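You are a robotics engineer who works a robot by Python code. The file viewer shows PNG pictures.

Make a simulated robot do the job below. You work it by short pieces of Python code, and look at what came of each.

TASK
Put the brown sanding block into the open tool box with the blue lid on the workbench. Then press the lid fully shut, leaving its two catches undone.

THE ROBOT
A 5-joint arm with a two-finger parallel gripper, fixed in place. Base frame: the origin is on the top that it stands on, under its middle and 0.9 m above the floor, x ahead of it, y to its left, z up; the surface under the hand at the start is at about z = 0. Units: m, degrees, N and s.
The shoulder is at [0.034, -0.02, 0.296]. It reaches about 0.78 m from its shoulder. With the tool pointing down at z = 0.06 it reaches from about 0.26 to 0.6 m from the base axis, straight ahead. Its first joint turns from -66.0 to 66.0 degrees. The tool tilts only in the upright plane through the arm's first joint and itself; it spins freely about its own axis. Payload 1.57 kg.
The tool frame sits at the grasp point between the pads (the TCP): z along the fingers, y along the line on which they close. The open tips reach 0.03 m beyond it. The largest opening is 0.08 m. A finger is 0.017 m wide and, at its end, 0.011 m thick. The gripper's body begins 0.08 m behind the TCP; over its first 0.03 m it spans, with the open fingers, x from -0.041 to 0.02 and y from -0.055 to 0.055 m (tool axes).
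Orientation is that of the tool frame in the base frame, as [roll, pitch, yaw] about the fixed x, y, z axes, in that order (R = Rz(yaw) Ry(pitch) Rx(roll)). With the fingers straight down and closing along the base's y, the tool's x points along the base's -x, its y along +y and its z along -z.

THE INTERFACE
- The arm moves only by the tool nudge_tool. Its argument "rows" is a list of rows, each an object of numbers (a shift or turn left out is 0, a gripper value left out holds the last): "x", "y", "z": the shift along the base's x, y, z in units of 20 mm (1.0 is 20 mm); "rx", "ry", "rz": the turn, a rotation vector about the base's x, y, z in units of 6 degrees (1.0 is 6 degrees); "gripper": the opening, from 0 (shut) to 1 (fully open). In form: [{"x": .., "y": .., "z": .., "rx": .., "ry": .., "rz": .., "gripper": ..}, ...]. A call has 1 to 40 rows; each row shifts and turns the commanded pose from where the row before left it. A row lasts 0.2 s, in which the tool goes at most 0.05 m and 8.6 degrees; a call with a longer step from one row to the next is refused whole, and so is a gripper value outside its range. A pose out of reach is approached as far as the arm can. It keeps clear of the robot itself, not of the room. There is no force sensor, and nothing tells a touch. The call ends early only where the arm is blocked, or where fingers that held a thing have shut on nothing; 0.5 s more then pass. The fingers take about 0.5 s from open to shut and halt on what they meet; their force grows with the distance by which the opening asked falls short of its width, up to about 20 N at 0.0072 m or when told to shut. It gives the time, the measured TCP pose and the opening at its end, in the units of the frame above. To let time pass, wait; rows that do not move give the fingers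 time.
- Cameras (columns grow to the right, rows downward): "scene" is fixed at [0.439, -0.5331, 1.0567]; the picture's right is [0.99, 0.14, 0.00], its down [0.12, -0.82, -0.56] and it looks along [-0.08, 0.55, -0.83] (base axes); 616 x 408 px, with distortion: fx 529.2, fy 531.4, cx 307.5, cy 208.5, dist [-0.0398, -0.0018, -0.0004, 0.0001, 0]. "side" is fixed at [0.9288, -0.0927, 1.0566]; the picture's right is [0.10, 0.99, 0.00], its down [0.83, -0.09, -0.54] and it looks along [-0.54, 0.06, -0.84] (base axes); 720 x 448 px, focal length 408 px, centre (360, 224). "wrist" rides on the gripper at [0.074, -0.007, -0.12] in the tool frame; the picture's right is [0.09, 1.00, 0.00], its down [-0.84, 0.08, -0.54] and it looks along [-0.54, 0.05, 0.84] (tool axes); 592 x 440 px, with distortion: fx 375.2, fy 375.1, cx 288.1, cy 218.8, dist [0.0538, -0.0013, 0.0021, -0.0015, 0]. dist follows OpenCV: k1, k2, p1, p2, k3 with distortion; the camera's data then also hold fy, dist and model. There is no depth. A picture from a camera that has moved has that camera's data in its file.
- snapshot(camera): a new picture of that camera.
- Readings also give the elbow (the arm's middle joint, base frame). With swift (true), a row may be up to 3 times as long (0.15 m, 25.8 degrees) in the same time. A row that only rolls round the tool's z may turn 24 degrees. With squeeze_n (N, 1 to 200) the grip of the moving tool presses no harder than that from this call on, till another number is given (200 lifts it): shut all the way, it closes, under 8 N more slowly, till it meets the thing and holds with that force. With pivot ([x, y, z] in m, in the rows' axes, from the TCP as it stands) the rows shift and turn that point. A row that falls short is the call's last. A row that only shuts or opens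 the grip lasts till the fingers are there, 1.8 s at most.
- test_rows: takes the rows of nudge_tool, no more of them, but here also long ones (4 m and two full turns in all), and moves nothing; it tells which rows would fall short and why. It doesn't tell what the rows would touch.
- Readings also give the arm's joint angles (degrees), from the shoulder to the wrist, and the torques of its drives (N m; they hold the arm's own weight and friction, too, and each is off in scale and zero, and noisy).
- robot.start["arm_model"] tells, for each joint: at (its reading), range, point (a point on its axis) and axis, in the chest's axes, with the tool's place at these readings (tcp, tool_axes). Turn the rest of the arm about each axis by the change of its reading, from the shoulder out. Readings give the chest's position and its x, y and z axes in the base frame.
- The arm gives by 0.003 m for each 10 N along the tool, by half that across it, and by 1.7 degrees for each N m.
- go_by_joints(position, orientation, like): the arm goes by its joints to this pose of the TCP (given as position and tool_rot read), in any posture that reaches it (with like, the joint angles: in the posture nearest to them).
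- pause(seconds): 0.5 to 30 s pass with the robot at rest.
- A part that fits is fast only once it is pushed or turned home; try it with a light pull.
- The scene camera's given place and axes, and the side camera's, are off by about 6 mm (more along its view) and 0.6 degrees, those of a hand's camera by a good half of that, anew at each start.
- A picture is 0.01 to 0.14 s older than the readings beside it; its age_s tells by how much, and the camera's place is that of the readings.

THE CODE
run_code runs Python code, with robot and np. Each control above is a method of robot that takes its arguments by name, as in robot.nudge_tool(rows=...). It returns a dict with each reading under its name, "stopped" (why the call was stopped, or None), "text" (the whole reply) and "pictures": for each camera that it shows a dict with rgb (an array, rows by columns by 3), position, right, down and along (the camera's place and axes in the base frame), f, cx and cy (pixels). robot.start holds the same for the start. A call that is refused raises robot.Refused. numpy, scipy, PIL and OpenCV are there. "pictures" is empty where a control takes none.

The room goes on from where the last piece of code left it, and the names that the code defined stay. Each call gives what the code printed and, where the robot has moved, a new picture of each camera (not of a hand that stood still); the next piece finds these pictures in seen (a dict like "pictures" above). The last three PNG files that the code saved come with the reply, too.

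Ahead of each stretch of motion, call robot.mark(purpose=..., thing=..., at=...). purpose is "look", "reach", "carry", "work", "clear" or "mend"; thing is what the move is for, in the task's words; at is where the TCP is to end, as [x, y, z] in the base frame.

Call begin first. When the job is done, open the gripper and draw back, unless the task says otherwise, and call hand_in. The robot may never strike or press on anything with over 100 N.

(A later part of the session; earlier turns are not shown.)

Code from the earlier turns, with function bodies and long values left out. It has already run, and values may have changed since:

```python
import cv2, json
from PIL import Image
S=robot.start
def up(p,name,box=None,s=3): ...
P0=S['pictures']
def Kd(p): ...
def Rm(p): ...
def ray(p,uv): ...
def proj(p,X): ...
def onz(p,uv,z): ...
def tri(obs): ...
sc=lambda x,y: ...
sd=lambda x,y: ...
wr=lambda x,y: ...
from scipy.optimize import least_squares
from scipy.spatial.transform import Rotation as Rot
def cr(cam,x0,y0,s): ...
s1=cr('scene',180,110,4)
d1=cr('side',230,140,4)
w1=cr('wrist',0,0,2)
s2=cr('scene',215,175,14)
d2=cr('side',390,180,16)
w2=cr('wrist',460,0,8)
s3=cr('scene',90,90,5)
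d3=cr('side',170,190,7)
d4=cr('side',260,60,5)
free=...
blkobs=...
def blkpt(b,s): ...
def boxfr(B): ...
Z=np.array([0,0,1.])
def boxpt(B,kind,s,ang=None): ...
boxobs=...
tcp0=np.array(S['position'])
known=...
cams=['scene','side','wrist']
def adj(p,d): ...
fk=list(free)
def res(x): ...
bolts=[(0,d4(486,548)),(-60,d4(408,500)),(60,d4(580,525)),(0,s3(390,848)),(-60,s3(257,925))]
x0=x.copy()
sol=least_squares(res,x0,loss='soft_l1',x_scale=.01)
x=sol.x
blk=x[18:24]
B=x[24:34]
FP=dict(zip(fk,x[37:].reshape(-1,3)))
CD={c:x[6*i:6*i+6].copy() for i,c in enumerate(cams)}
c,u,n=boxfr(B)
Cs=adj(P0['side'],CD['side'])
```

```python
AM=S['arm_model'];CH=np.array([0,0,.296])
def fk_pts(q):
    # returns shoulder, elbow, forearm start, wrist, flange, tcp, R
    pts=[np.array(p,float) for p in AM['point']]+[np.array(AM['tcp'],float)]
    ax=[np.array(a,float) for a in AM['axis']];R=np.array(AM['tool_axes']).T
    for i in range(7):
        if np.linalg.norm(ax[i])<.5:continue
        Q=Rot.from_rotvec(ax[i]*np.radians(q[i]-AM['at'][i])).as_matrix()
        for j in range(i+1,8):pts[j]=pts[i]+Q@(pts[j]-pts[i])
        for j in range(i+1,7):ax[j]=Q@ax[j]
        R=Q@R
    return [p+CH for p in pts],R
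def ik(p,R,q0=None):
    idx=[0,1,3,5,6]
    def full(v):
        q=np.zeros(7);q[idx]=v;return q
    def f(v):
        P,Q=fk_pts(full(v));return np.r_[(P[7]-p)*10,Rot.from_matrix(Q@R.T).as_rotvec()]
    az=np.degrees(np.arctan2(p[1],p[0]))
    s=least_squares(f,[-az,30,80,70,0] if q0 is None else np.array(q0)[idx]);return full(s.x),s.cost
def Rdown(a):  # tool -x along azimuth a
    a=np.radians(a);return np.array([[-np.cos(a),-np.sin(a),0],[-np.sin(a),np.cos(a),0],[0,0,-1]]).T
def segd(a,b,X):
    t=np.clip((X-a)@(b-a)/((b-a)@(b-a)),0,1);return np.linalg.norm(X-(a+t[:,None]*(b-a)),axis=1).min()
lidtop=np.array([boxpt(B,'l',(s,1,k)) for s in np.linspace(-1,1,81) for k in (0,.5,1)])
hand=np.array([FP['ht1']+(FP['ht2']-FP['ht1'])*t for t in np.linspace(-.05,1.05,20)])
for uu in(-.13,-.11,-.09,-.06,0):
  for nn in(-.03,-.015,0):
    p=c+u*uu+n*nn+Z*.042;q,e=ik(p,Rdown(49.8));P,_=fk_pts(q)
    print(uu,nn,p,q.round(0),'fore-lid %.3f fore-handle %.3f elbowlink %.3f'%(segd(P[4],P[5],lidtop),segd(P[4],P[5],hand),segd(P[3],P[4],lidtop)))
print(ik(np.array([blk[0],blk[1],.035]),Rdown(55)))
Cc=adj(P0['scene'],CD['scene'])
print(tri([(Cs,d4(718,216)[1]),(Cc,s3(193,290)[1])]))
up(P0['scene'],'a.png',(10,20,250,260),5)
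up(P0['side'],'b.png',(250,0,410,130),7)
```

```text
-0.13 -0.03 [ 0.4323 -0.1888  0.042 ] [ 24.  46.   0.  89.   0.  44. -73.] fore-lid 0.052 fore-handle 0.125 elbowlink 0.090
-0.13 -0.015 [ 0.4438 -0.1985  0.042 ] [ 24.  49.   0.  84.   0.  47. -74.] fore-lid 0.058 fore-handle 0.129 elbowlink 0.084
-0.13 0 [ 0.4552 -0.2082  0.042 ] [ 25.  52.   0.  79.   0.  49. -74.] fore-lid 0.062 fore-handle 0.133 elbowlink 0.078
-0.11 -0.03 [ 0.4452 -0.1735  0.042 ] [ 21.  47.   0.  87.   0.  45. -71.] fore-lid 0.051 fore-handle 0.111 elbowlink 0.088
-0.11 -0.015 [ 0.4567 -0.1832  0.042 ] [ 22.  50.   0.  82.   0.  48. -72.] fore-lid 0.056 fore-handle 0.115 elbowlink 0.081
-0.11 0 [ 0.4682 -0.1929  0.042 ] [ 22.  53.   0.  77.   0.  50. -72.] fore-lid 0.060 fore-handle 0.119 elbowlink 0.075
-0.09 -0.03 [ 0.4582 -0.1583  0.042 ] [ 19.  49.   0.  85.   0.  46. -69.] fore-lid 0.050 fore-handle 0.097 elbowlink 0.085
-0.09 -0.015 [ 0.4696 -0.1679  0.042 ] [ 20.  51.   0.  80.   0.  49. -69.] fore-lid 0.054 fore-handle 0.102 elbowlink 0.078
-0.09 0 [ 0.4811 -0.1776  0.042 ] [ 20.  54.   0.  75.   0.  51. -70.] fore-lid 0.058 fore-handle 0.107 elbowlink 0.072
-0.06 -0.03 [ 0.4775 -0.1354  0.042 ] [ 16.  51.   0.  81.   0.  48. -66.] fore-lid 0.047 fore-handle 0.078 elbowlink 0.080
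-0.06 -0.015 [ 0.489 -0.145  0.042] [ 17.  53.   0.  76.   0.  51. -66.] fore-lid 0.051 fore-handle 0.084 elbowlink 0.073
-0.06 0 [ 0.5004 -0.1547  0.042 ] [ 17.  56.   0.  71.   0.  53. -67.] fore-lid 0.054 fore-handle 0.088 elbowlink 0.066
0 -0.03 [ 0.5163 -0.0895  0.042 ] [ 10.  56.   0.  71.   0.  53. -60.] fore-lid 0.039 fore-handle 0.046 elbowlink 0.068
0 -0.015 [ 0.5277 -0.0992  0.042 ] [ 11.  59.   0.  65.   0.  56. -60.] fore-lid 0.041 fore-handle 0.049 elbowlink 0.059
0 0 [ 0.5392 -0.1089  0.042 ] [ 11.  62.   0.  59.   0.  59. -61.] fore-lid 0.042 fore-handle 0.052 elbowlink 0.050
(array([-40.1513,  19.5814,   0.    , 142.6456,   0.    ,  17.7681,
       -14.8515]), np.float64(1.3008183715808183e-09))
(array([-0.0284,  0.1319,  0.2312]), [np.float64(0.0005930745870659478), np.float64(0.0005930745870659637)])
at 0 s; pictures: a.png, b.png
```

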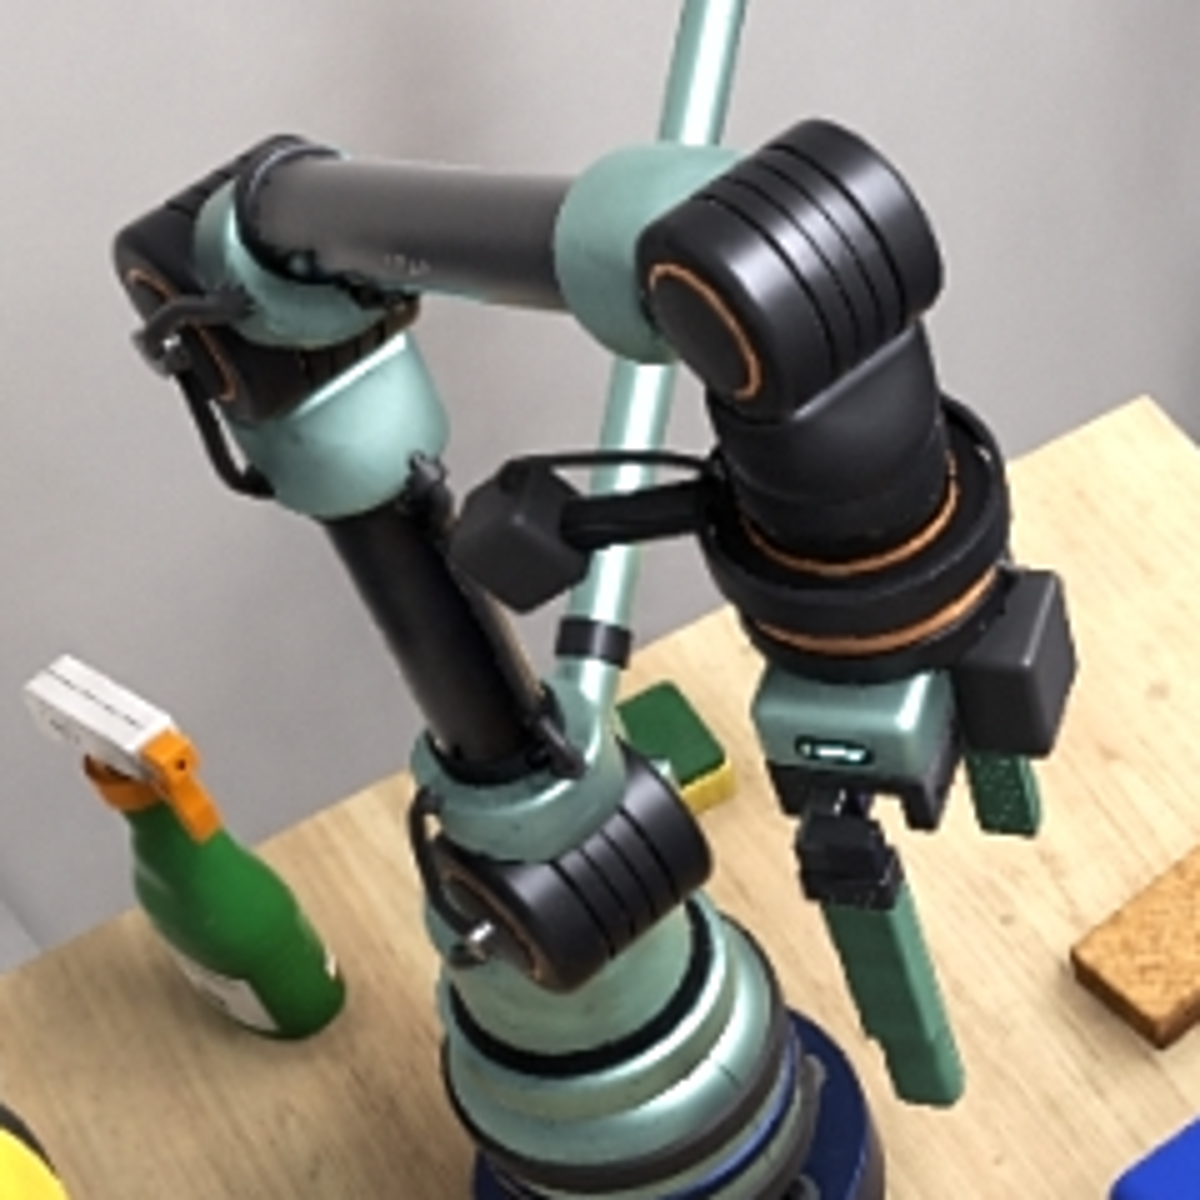

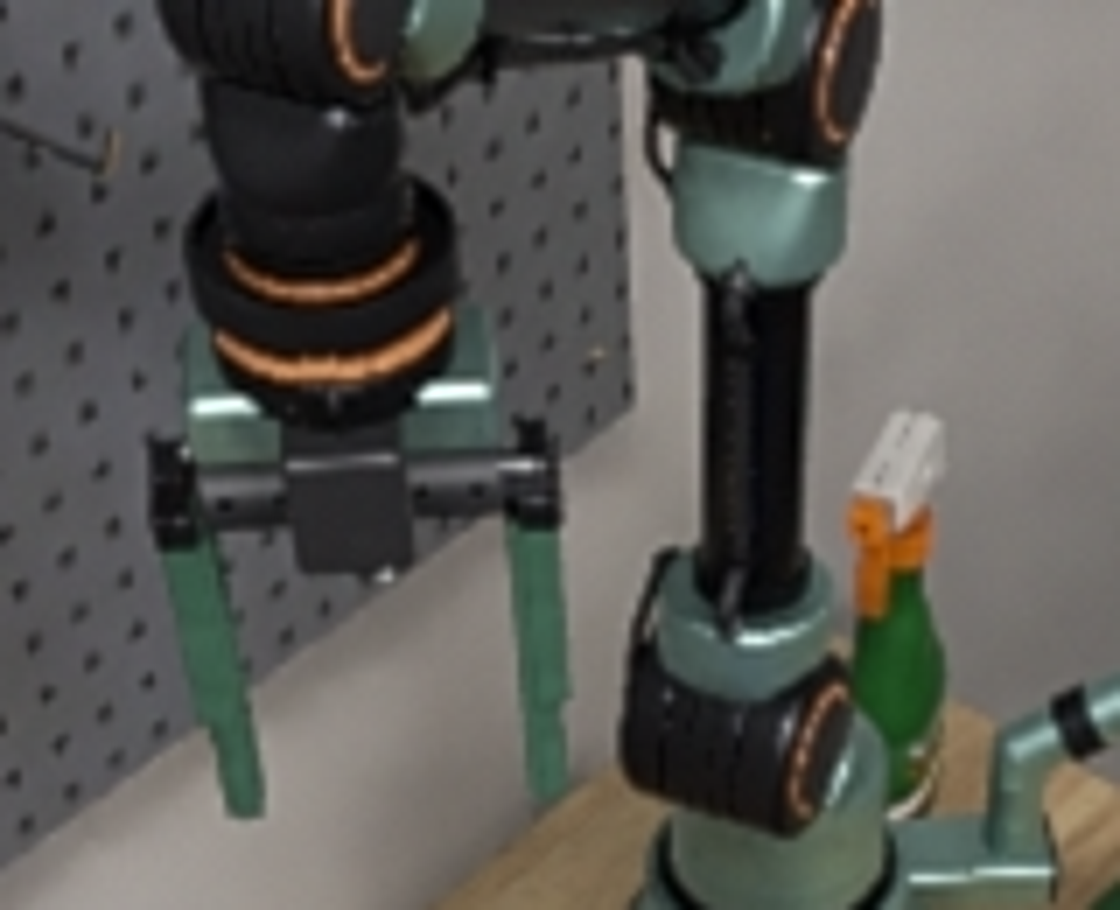

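```python
from scipy.interpolate import PchipInterpolator
cmd={'p':np.array([0.2404,-0.1425,0.4854]),'R':Rdown(0)}
def mkrows(poses):
    p,R=cmd['p'],cmd['R'];rows=[]
    for t in poses:
        d=(t[0]-p)/.02;w=np.degrees(Rot.from_matrix(t[1]@R.T).as_rotvec())/6
        r=dict(x=d[0],y=d[1],z=d[2],rx=w[0],ry=w[1],rz=w[2])
        if len(t)>2 and t[2] is not None:r['gripper']=t[2]
        rows.append({k:float(v) for k,v in r.items()});p,R=t[0],t[1]
    return rows
def show(r):
    print({k:r[k] for k in('stopped','time_s','position','tool_rot','opening','joint angles','joint torques')})
def go(poses,**kw):
    r=robot.nudge_tool(rows=mkrows(poses),**kw);cmd['p'],cmd['R']=poses[-1][0].copy(),poses[-1][1].copy();show(r);print('cmd',cmd['p']);return r
def ease(N,ramp=.25):
    t=np.linspace(0,1,2001);v=np.minimum(1,np.minimum(t,1-t)/ramp);v=np.sin(v*np.pi/2)
    s=np.cumsum(v);s=(s-s[0])/(s[-1]-s[0]);return np.interp(np.arange(1,N+1)/N,t,s)
def spline(W,N,ramp=.25):
    W=np.array(W,float);d=np.r_[0,np.cumsum(np.linalg.norm(np.diff(W[:,:3],axis=0),axis=1))]
    return PchipInterpolator(d/d[-1],W)(ease(N,ramp))
def cyl(r,a,z):return [r*np.cos(np.radians(a)),r*np.sin(np.radians(a)),z]
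def stats(rows):
    print(len(rows),'max step',max(np.linalg.norm([r['x'],r['y'],r['z']])*.02 for r in rows),'max turn',max(np.linalg.norm([r['rx'],r['ry'],r['rz']])*6 for r in rows))
W=[[*cmd['p'],0],[*cyl(.268,-5,.455),18],[*cyl(.265,18,.38),36],[*cyl(.264,35,.25),51],[blk[0],blk[1],.11,55]]
poses=[(w[:3],Rdown(w[3]),1.0) for w in spline(W,17)]
rows=mkrows(poses);stats(rows)
t=robot.test_rows(rows=mkrows(poses+[(np.array([blk[0],blk[1],.035]),Rdown(55))]));print(t['text'])
```

```text
17 max step 0.04133072786983366 max turn 5.7396919662571255
every row is in reach
at 0 s; pictures: scene, wrist, side
```

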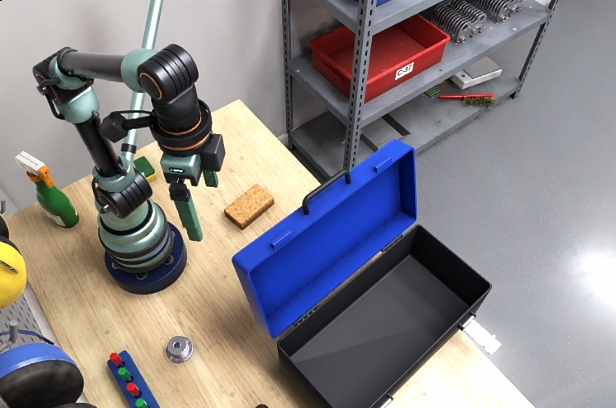

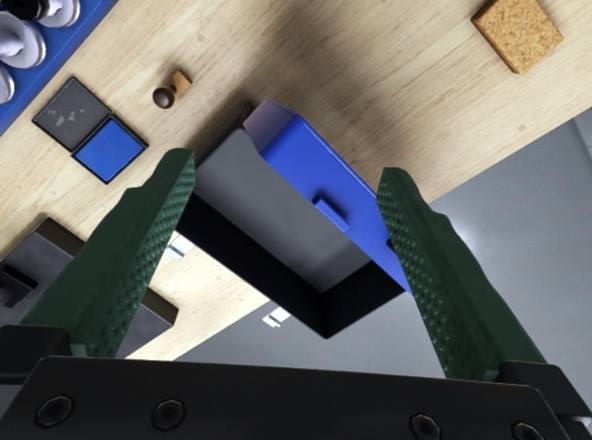

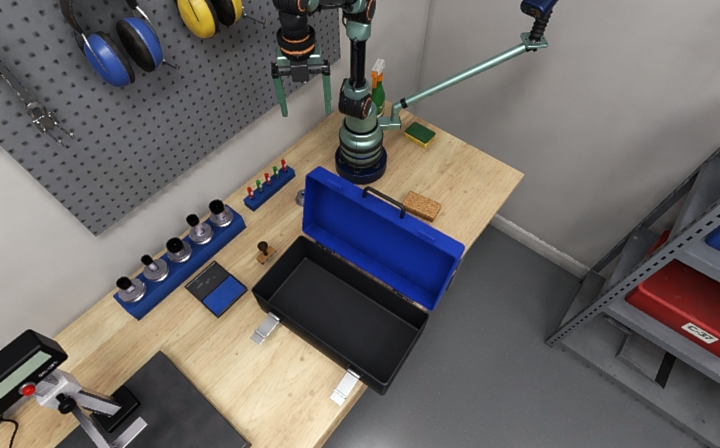

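```python
o1,v1=ray(Cc,(128,147));_,v2=ray(Cc,(156,2));nn_=np.cross(v1,v2)
o,v=ray(Cs,(530,44));top=o+v*((o1-o)@nn_)/(v@nn_);print('mast top',top)
mast=np.linspace([-.028,.132,.231],top,60);dm=9
for p,R,_ in poses:
    q,e=ik(p,R);P,_=fk_pts(q);dm=min(dm,segd(P[3],P[5],mast),segd(P[5],P[7],mast),segd(P[1],P[3],mast))
print(dm);assert dm>.09
robot.mark(purpose='reach',thing='brown sanding block',at=[float(blk[0]),float(blk[1]),.035])
r=go(poses)
```

```text
mast top [-0.021   0.4575  0.4064]
0.13761440775990721
{'stopped': None, 'time_s': 3.8, 'position': [0.2001, 0.1699, 0.1079], 'tool_rot': [179.9, -0.3, -124.9], 'opening': 0.0799, 'joint angles': [-40.3, 0.3, 0.0, 143.1, 0.0, 36.9, -14.8], 'joint torques': [0.59, -2.95, -0.17, -1.84, 0.02, 0.0, -0.07]}
cmd [0.2017 0.1702 0.11  ]
at 4 s; pictures: scene, wrist, side
```

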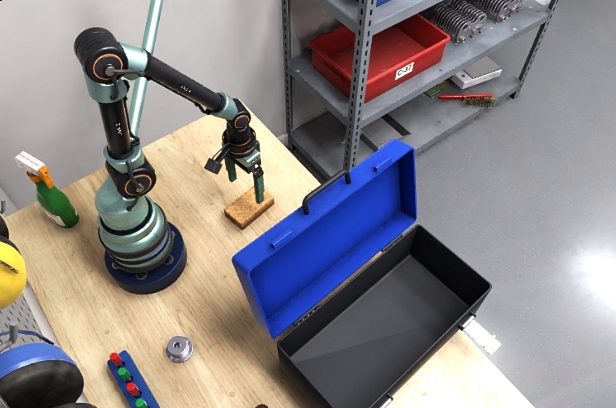

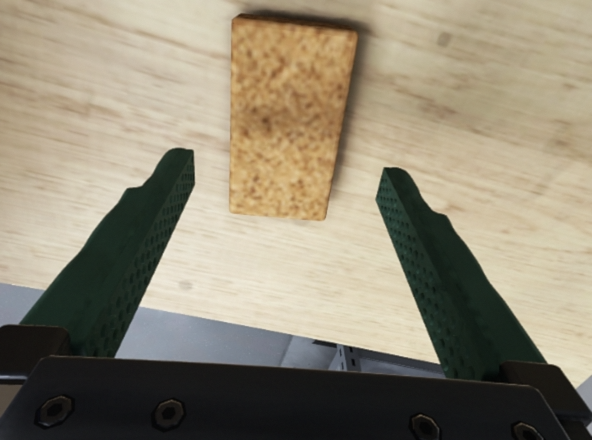

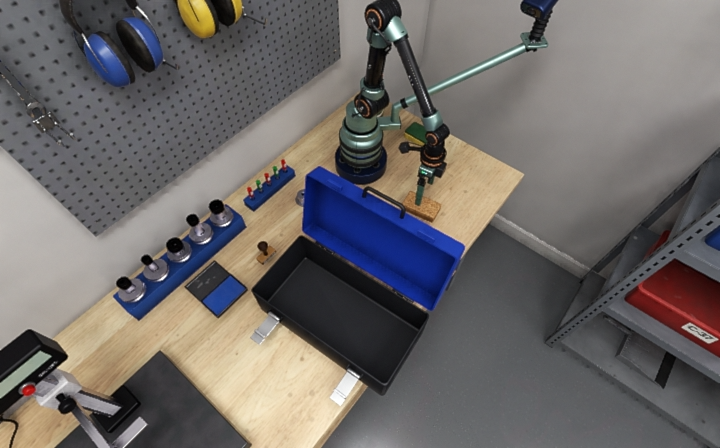

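```python
R0w=Rm(P0['wrist'])
def wadj(p):
    Q=Rm(p).T@R0w;d=CD['wrist'];return adj(p,np.r_[Q@d[:3],Q@d[3:]])
P1=dict(seen)
for w in(seen['wrist'],wadj(seen['wrist'])):
    X=np.array([onz(w,uv,.025) for uv in[(232,17),(358,31),(326,220),(229,212)]]);print(X,X.mean(0))
    d=(X[2]+X[3]-X[0]-X[1])/2;print(np.degrees(np.arctan2(d[1],d[0])),np.linalg.norm(d),np.linalg.norm(X[0]-X[1]),np.linalg.norm(X[2]-X[3]))
    Rt=Rot.from_euler('xyz',r['tool_rot'],degrees=True).as_matrix()
    print(proj(w,np.array(r['position'])+np.array([[.0085,-.04,.03],[-.0085,-.04,.03],[.0085,.04,.03],[-.0085,.04,.03]])@Rt.T))
up(seen['wrist'],'a.png',(140,0,440,240),4)
```

```text
[[0.1951 0.1073 0.025 ]
 [0.1448 0.1428 0.025 ]
 [0.2078 0.2338 0.025 ]
 [0.2593 0.1973 0.025 ]] [0.2018 0.1703 0.025 ]
54.93422197764434 0.1106147777264323 0.06156615100639342 0.0631627119671399
[[197.2766 146.5139]
 [198.8526 181.6911]
 [379.9007 162.19  ]
 [371.7216 195.6857]]
[[0.1941 0.108  0.025 ]
 [0.144  0.1429 0.025 ]
 [0.2059 0.2333 0.025 ]
 [0.2572 0.1975 0.025 ]] [0.2003 0.1704 0.025 ]
55.23495422942253 0.109566544347568 0.061059892776142974 0.06256852277686085
[[192.825  146.9991]
 [194.4391 182.5051]
 [377.2636 164.0677]
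 [368.9775 197.7959]]
at 4 s; pictures: a.png
```

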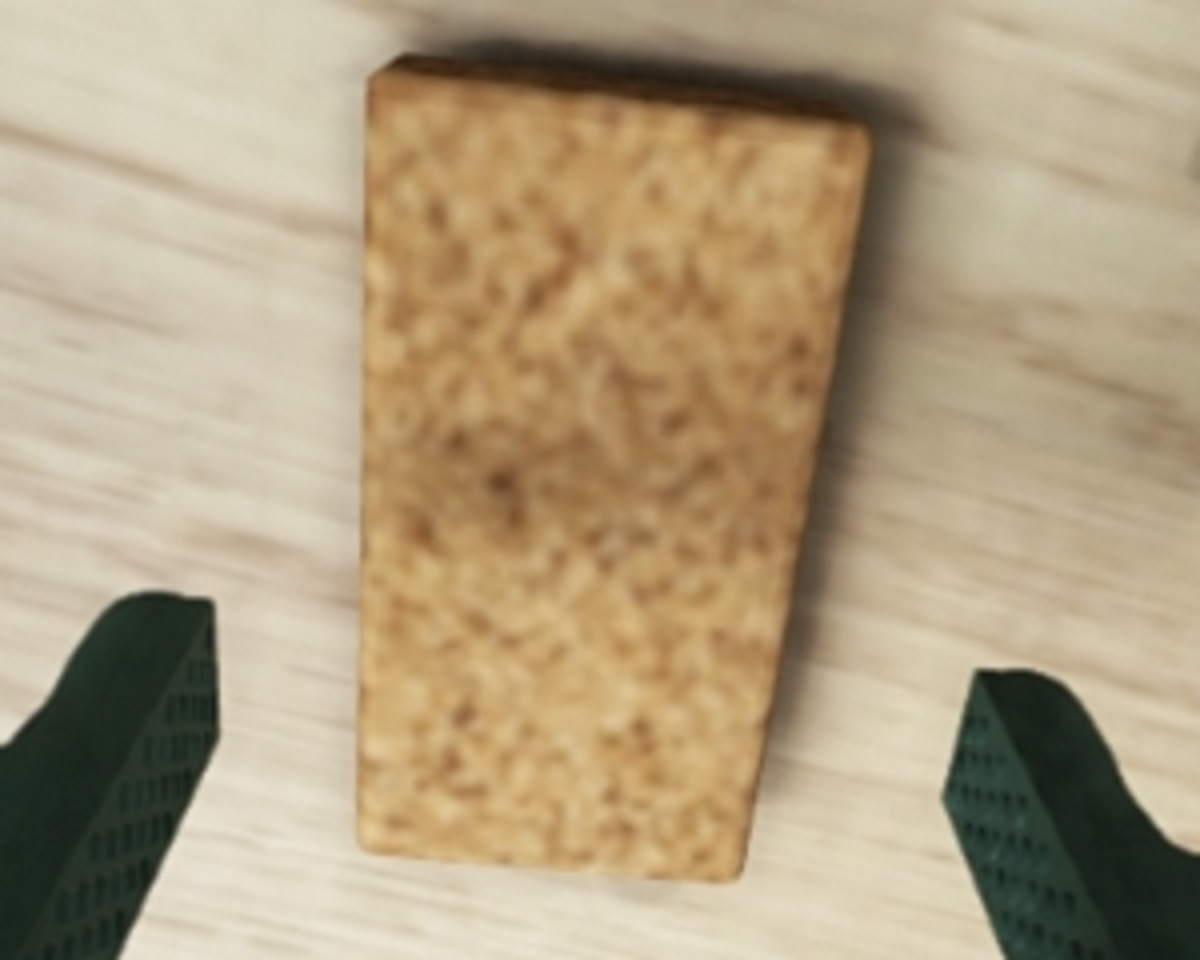

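```python
g=np.array([blk[0],blk[1],.037]);p0=cmd['p']
robot.mark(purpose='reach',thing='brown sanding block',at=g.tolist())
poses=[(p0+(g-p0)*s,Rdown(55),1.0) for s in ease(5,.4)]+[(g,Rdown(55),1.0),(g,Rdown(55),0.0)]
r=go(poses)
```

```text
{'stopped': None, 'time_s': 6.3, 'position': [0.2023, 0.1701, 0.0357], 'tool_rot': [179.8, -0.3, -125.0], 'opening': 0.0612, 'joint angles': [-40.2, 19.5, 0.0, 142.4, 0.0, 18.4, -14.9], 'joint torques': [0.06, -2.99, 0.0, -1.19, 0.02, -0.02, -0.03]}
cmd [0.2017 0.1702 0.037 ]
at 6 s; pictures: scene, wrist, side
```

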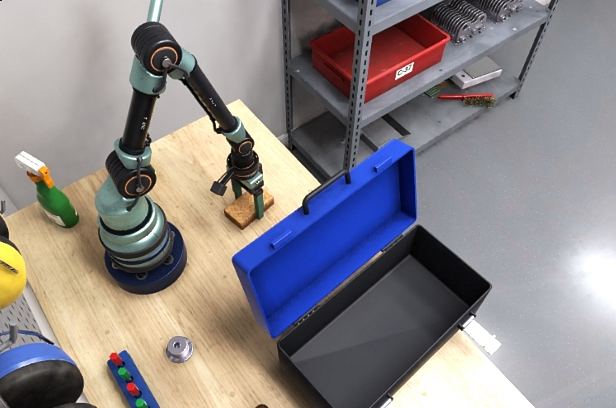

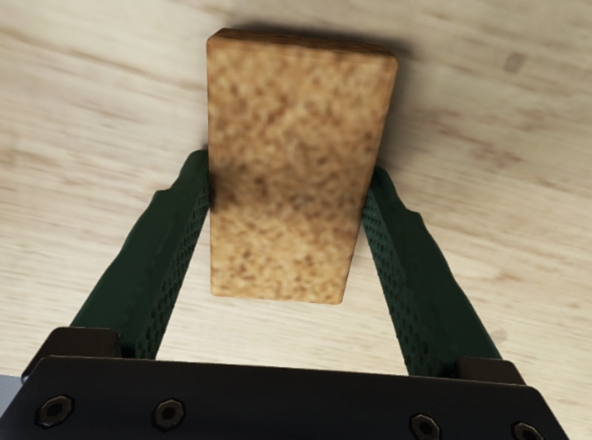

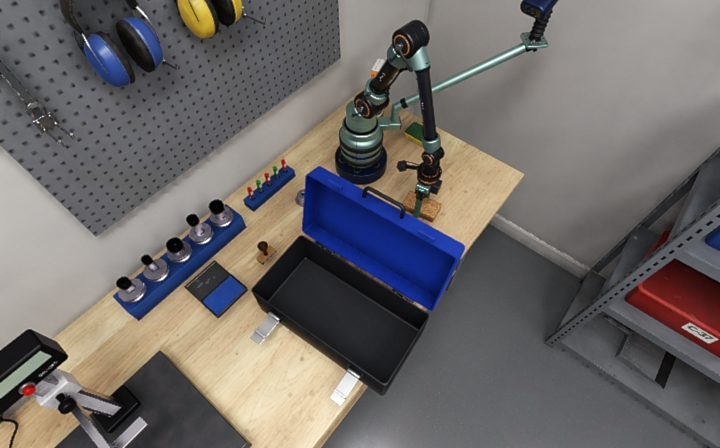

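```python
P2=dict(seen)
bx=lambda a,b,z:c+u*a+n*b+Z*z
W=[[*cmd['p'],55],[*bx(-.007,-.434,.13),55],[*bx(-.035,-.375,.31),54],[*bx(-.065,-.28,.40),52.5],[*bx(-.085,-.18,.42),51],[*bx(-.09,-.09,.395),50],[*bx(-.09,-.025,.31),49.8],[*bx(-.09,0,.18),49.8]]
poses=[(w[:3],Rdown(w[3]),0.0) for w in spline(W,26,.2)]
rows=mkrows(poses);stats(rows)
t=robot.test_rows(rows=rows);print(t['text']);assert 'every row is in reach' in t['text']
robot.mark(purpose='carry',thing='brown sanding block',at=bx(-.09,0,.042).tolist())
r=go(poses)
```

```text
26 max step 0.04163865874003259 max turn 0.576766881171783
every row is in reach
{'stopped': None, 'time_s': 11.9, 'position': [0.4817, -0.1775, 0.1792], 'tool_rot': [179.9, 0.1, -129.9], 'opening': 0.0612, 'joint angles': [20.3, 39.3, 0.0, 71.7, 0.0, 68.9, -70.4], 'joint torques': [0.17, -6.64, -0.1, -3.01, 0.02, -0.11, -0.04]}
cmd [ 0.4811 -0.1776  0.18  ]
at 12 s; pictures: scene, wrist, side
```

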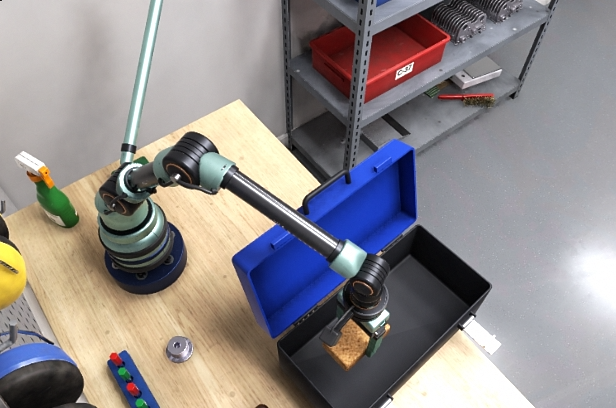

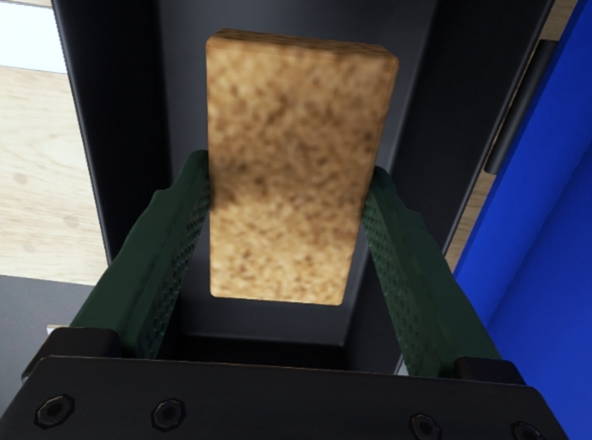

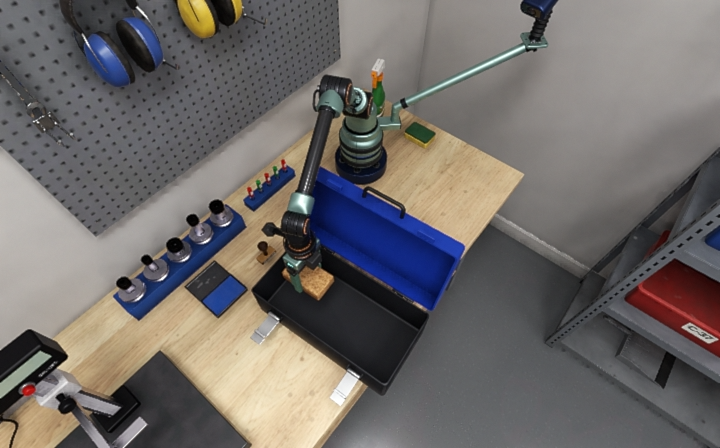

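```python
P3=dict(seen);w=wadj(seen['wrist'])
def tob(X):X=np.array(X);return np.array([(X-c)@u,(X-c)@n,X[2]])
def overlay(p,name,ang=None,s=2,box=None,gam=.6,extra=[]):
    im=(255*(np.asarray(p['rgb'])/255.)**gam).astype(np.uint8);im=cv2.resize(im,None,fx=s,fy=s,interpolation=cv2.INTER_CUBIC)
    sq=[(-1,-1),(1,-1),(1,1),(-1,1),(-1,-1)]
    segs=[(boxpt(B,kd,(*a,k),ang),boxpt(B,kd,(*b,k),ang),col) for kd,col in(('b',(255,0,0)),('l',(0,255,0))) for k in(0,1) for a,b in zip(sq,sq[1:])]+extra
    for a,b,col in segs:
        X=np.linspace(a,b,60);X=X[(X-p['position'])@p['along']>.03]
        if len(X):
            for uv in proj(p,X):
                if abs(uv).max()<2000:cv2.circle(im,tuple(int(round(t)) for t in (uv+.5)*s-.5),1,col,-1)
    im=Image.fromarray(im)
    if box:im=im.crop([t*s for t in box])
    im.save(name)
overlay(w,'a.png')
overlay(Cs,'b.png',s=4,box=(230,140,500,420))
for o in([(Cc,s1(921,578)[1]),(Cs,d1(755,762)[1]),(w,(344,344))],[(Cc,s1(440,990)[1]),(Cs,d1(303,473)[1])]):
    X,e=tri(o);print(tob(X),e)
for uv in[(57,0),(109,262),(555,0),(446,255)]:print('rim',tob(onz(w,uv,.12)))
for uv in[(162,20),(170,170),(432,20),(392,160)]:print('floor',tob(onz(w,uv,.004)))
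```

```text
[ 0.1884 -0.0915  0.0073] [np.float64(0.002379135470841102), np.float64(0.002211647344656094), np.float64(0.003595368489654622)]
[-0.1794 -0.0819  0.0357] [np.float64(0.0017723821081075018), np.float64(0.0017723821081072602)]
rim [-0.1443  0.0974  0.12  ]
rim [-0.0075  0.0986  0.12  ]
rim [-0.1647 -0.1012  0.12  ]
rim [-0.0342 -0.102   0.12  ]
floor [-0.1282  0.09    0.004 ]
floor [-0.0143  0.0931  0.004 ]
floor [-0.1474 -0.0944  0.004 ]
floor [-0.0435 -0.0939  0.004 ]
at 12 s; pictures: a.png, b.png
```

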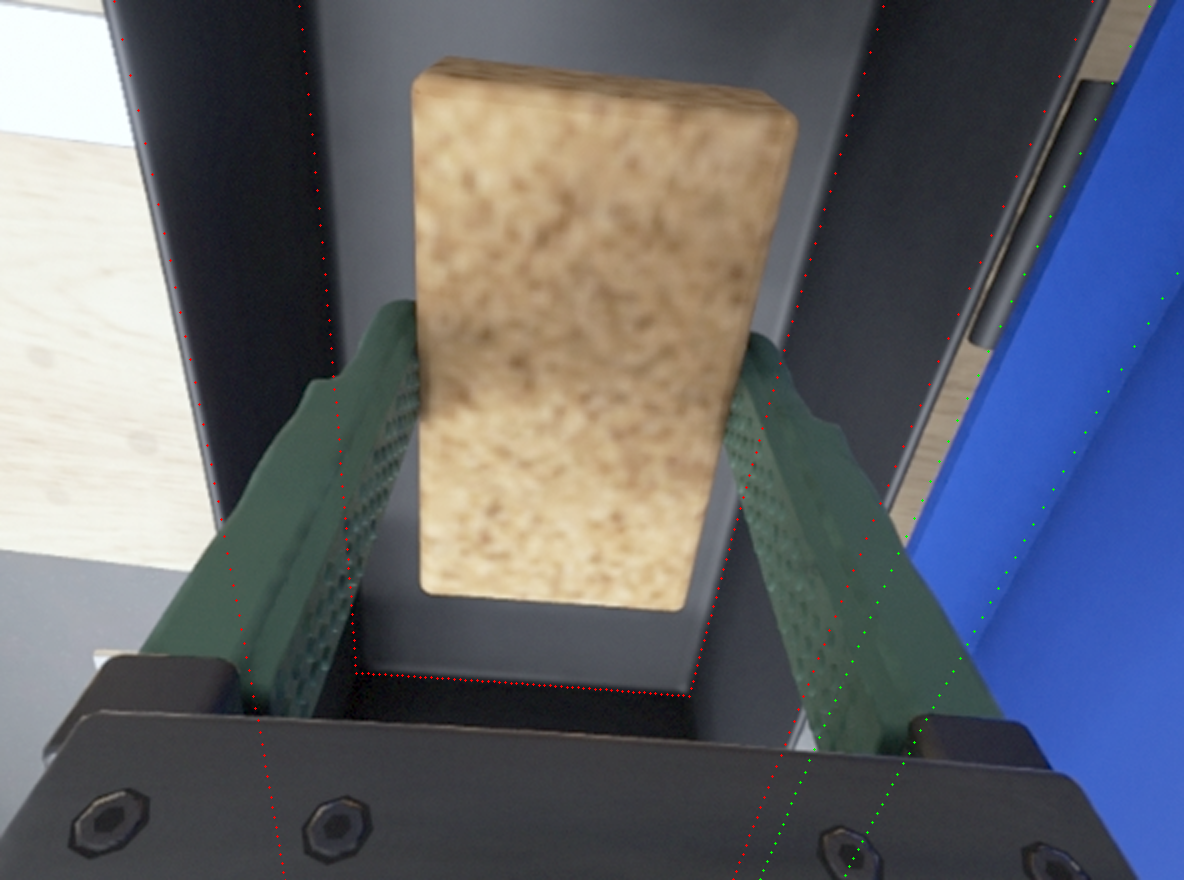

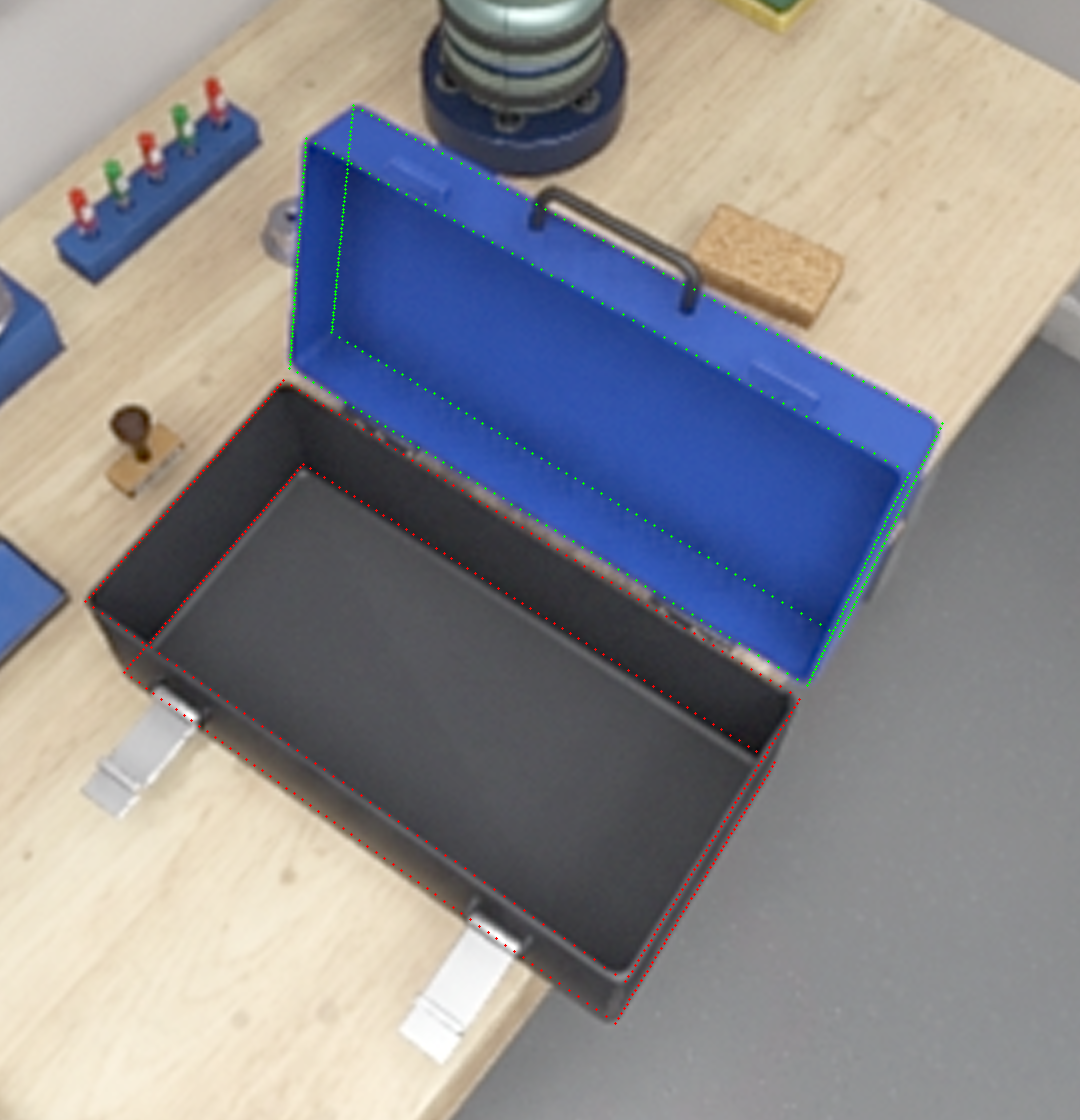

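```python
g=bx(-.09,0,.041);p0=cmd['p']
robot.mark(purpose='carry',thing='brown sanding block',at=g.tolist())
r=go([(p0+(g-p0)*s,Rdown(49.8),0.0) for s in [.08,.26,.48,.68,.83,.93,.98,1]])
```

```text
{'stopped': None, 'time_s': 13.8, 'position': [0.4808, -0.1779, 0.0405], 'tool_rot': [179.9, 0.1, -129.9], 'opening': 0.0612, 'joint angles': [20.2, 54.2, 0.0, 74.9, 0.0, 50.8, -70.3], 'joint torques': [0.15, -6.76, 0.0, -2.63, 0.01, -0.09, -0.03]}
cmd [ 0.4811 -0.1776  0.041 ]
at 14 s; pictures: scene, wrist, side
```

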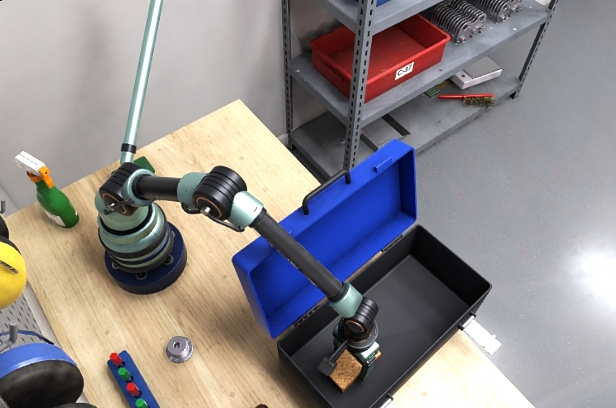

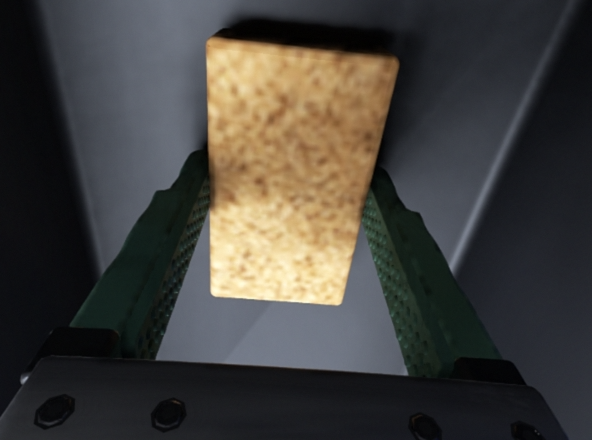

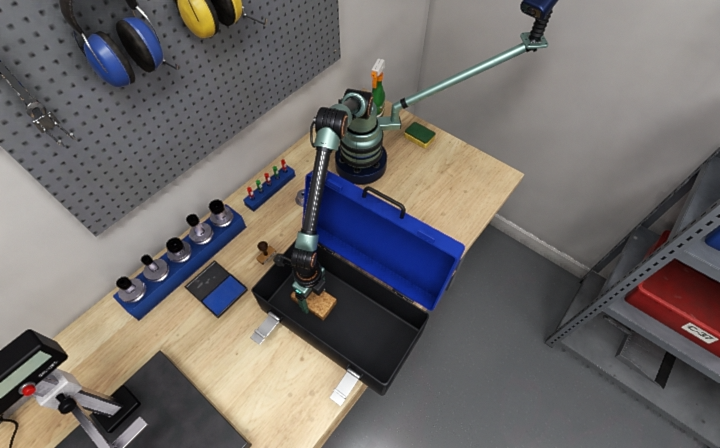

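```python
w=wadj(P3['wrist'])
for uv in[(541,40),(558,42),(485,170),(497,175)]:print('hinge',tob(onz(w,uv,.12)))
def Rt_(p,tau):
    az=np.arctan2(p[1],p[0]);t=np.radians(tau)
    z=np.array([np.sin(t)*np.cos(az),np.sin(t)*np.sin(az),-np.cos(t)])
    y=np.cross(u,z);y/=np.linalg.norm(y)
    if y@n>0:y=-y
    return np.array([np.cross(y,z),y,z]).T
def gpose(G,tau,d):
    R=Rt_(G,tau);return G-d*R[:,2],R
HN,HZ=-.105,.120;BN,BZ=-.187,.340;UG=-.018
def arc(th):
    rr=np.hypot(BN-HN,BZ-HZ);a=np.arctan2(BZ-HZ,BN-HN)-np.radians(105-th)
    return bx(UG,HN+rr*np.cos(a),HZ+rr*np.sin(a))
for th in(105,80,60,40,20,0):
  for tau in(17,19):
    p,R=gpose(arc(th),tau,.010);q,e=ik(p,R);print(th,tau,tob(arc(th)),q.round(0),'%.0e'%e)
pre,Rp=gpose(arc(105),18,.055)
low=bx(-.09,0,.0395)
W=[[*low,0,1],[*bx(-.09,0,.14),0,1],[*bx(-.075,-.025,.28),5,.8],[*bx(-.055,-.085,.385),12,.55],[*bx(-.04,-.155,.415),17,.45],[*pre,18,.45]]
posesA=[(low,Rdown(49.8),0.0),(low,Rdown(49.8),1.0)]
posesB=[(w_[:3],Rt_(w_[:3],w_[3]),float(np.clip(w_[4],0,1))) for w_ in spline(W,16)]
posesC=[gpose(arc(th),18,.01) for th in np.linspace(105,0,15)]
stats(mkrows(posesA+posesB));print(tob(pre))
print(robot.test_rows(rows=mkrows(posesA+posesB+posesC))['text'])
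for p,R,g_ in posesB:
    tips=[p+R@np.array([0,s*(g_*.04+.011),.03]) for s in(-1,1)];print(tob(tips[0]),tob(tips[1]))
```

```text
hinge [-0.1506 -0.1028  0.12  ]
hinge [-0.1504 -0.1101  0.12  ]
hinge [-0.0903 -0.1035  0.12  ]
hinge [-0.0881 -0.1106  0.12  ]
105 17 [-0.018 -0.187  0.34 ] [  0. -11.   0. 105.   0.  69. -51.] 2e-09
105 19 [-0.018 -0.187  0.34 ] [  0. -12.   0. 107.   0.  66. -52.] 2e-09
80 17 [-0.018  -0.0863  0.354 ] [  8.   8.   0.  83.   0.  72. -59.] 2e-09
80 19 [-0.018  -0.0863  0.354 ] [  8.   6.   0.  85.   0.  70. -59.] 2e-09
60 17 [-0.018  -0.0074  0.3335] [ 13.  24.   0.  65.   0.  74. -64.] 2e-09
60 19 [-0.018  -0.0074  0.3335] [ 13.  22.   0.  68.   0.  70. -64.] 2e-09
40 17 [-0.018   0.0597  0.2873] [ 16.  41.   0.  48.   0.  74. -66.] 1e-09
40 19 [-0.018   0.0597  0.2873] [ 16.  39.   0.  53.   0.  70. -67.] 2e-09
20 17 [-0.018   0.107   0.2209] [ 17.  58.   0.  33.   0.  73. -68.] 1e-09
20 19 [-0.018   0.107   0.2209] [ 17.  54.   0.  40.   0.  67. -68.] 2e-09
0 17 [-0.018   0.1287  0.1423] [ 18.  70.   0.  26.   0.  67. -69.] 1e-09
0 19 [-0.018   0.1287  0.1423] [ 18.  65.   0.  35.   0.  61. -69.] 2e-09
18 max step 0.04024205156103729 max turn 2.7482053220519744
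[-0.0289 -0.2     0.3923]
every row is in reach
[-0.09   0.051  0.017] [-0.09  -0.051  0.017]
[-0.09   0.051  0.038] [-0.09  -0.051  0.038]
[-0.09    0.051   0.0693] [-0.09   -0.051   0.0693]
[-0.09   0.051  0.106] [-0.09  -0.051  0.106]
[-0.0886  0.0485  0.1441] [-0.0886 -0.052   0.1434]
[-0.0846  0.0411  0.1829] [-0.0846 -0.0553  0.1802]
[-0.0791  0.0306  0.2212] [-0.0791 -0.0601  0.2161]
[-0.0734  0.0189  0.2577] [-0.0734 -0.0662  0.2505]
[-0.0673  0.0029  0.2951] [-0.0673 -0.0759  0.2861]
[-0.0605 -0.0188  0.3309] [-0.0605 -0.0905  0.3202]
[-0.0531 -0.0438  0.3591] [-0.0531 -0.1093  0.347 ]
[-0.045  -0.0757  0.3799] [-0.045  -0.1358  0.3666]
[-0.0368 -0.1126  0.3928] [-0.0368 -0.169   0.3788]
[-0.0296 -0.1403  0.3882] [-0.0296 -0.1965  0.3739]
[-0.0247 -0.1585  0.3762] [-0.0247 -0.2147  0.3621]
[-0.023  -0.1648  0.3708] [-0.023  -0.2211  0.3568]
at 14 s; pictures: scene, wrist, side
```

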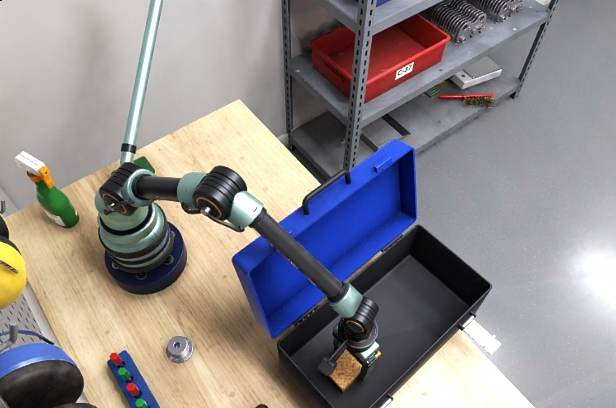

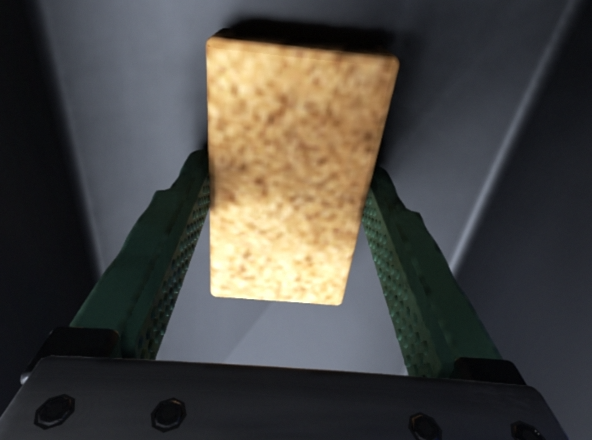

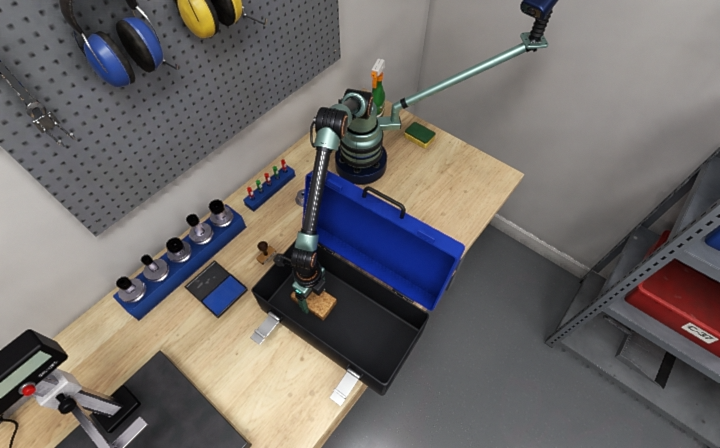

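```python
robot.mark(purpose='carry',thing='brown sanding block',at=low.tolist())
r=go(posesA)
assert r['opening']>.075 and not r['stopped']
robot.mark(purpose='reach',thing='blue lid of the tool box (its handle)',at=gpose(arc(105),18,.01)[0].tolist())
r=go(posesB)
```

```text
{'stopped': None, 'time_s': 14.5, 'position': [0.4825, -0.1768, 0.0394], 'tool_rot': [179.9, 0.1, -129.9], 'opening': 0.0802, 'joint angles': [20.2, 54.3, 0.0, 74.8, 0.0, 50.7, -70.3], 'joint torques': [0.13, -6.38, -0.15, -2.35, 0.01, -0.12, -0.04]}
cmd [ 0.4811 -0.1776  0.0395]
{'stopped': None, 'time_s': 18.1, 'position': [0.3676, -0.0027, 0.3931], 'tool_rot': [-165.7, 11.3, -127.6], 'opening': 0.0362, 'joint angles': [0.4, -14.0, 0.0, 100.0, 0.0, 76.0, -51.4], 'joint torques': [-0.08, -2.6, 0.13, -3.07, 0.02, -0.27, 0.05]}
cmd [ 0.3678 -0.0018  0.3923]
at 18 s; pictures: scene, wrist, side
```

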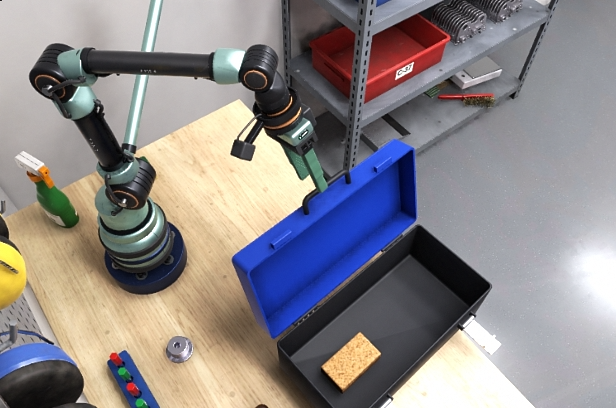

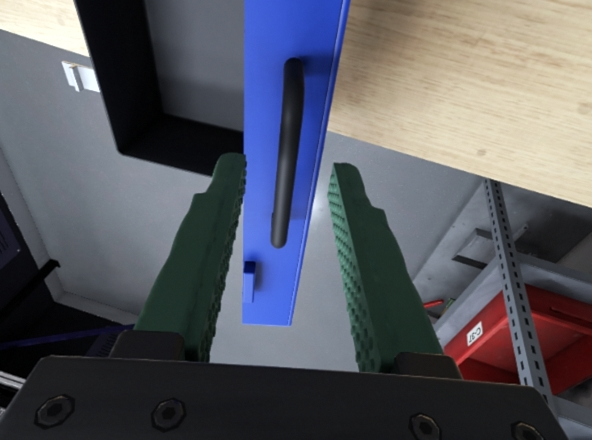

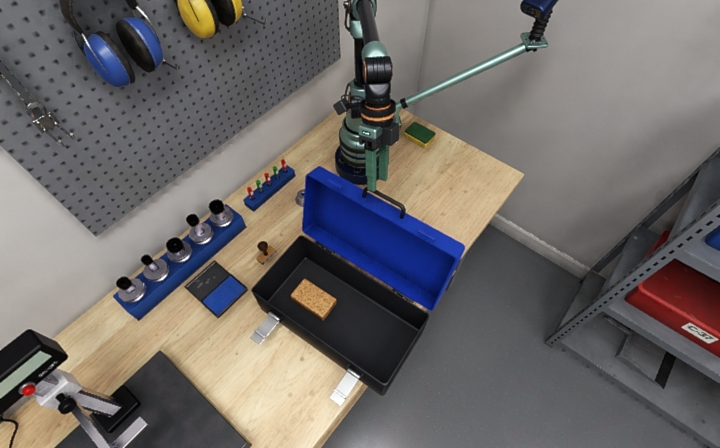

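```python
P4=dict(seen);w=wadj(seen['wrist'])
sC=adj(seen['scene'],CD['scene']);dC=adj(seen['side'],CD['side'])
Rt=Rot.from_euler('xyz',r['tool_rot'],degrees=True).as_matrix();pp=np.array(r['position'])
ex=[(bx(-.05,BN,BZ),bx(.05,BN,BZ),(255,255,0))]
for s in(-1,1):
    for yy in(.018,.029):ex.append((pp+Rt@[-.0085,s*yy,.03],pp+Rt@[.0085,s*yy,.03],(255,0,255)))
overlay(w,'a.png',s=3,box=(90,0,420,340),extra=ex)
overlay(sC,'b.png',s=10,box=(270,130,380,240),extra=ex)
overlay(dC,'c.png',s=10,box=(330,140,440,240),extra=ex)
for o in([(Cc,s1(938,155)[1]),(Cs,d1(912,470)[1]),(w,(242,323))],[(Cc,s1(860,115)[1]),(Cs,d1(942,422)[1]),(w,(292,325))],[(Cc,s1(1250,703)[1]),(Cs,d1(625,985)[1]),(w,(117,153))]):
    X,e=tri(o);print(tob(X),np.array(e))
for uv in[(281,120),(302,120),(275,200),(292,200)]:print(tob(onz(w,uv,.34)))
```

```text
[ 0.1988 -0.1561  0.3147] [0.003  0.0017 0.0014]
[ 0.198  -0.2018  0.3021] [0.0008 0.0008 0.0016]
[0.1986 0.0987 0.121 ] [0.0013 0.0006 0.001 ]
[-0.0357 -0.1837  0.34  ]
[-0.0381 -0.1935  0.34  ]
[ 0.0138 -0.1842  0.34  ]
[ 0.0107 -0.1938  0.34  ]
at 18 s; pictures: a.png, b.png, c.png
```

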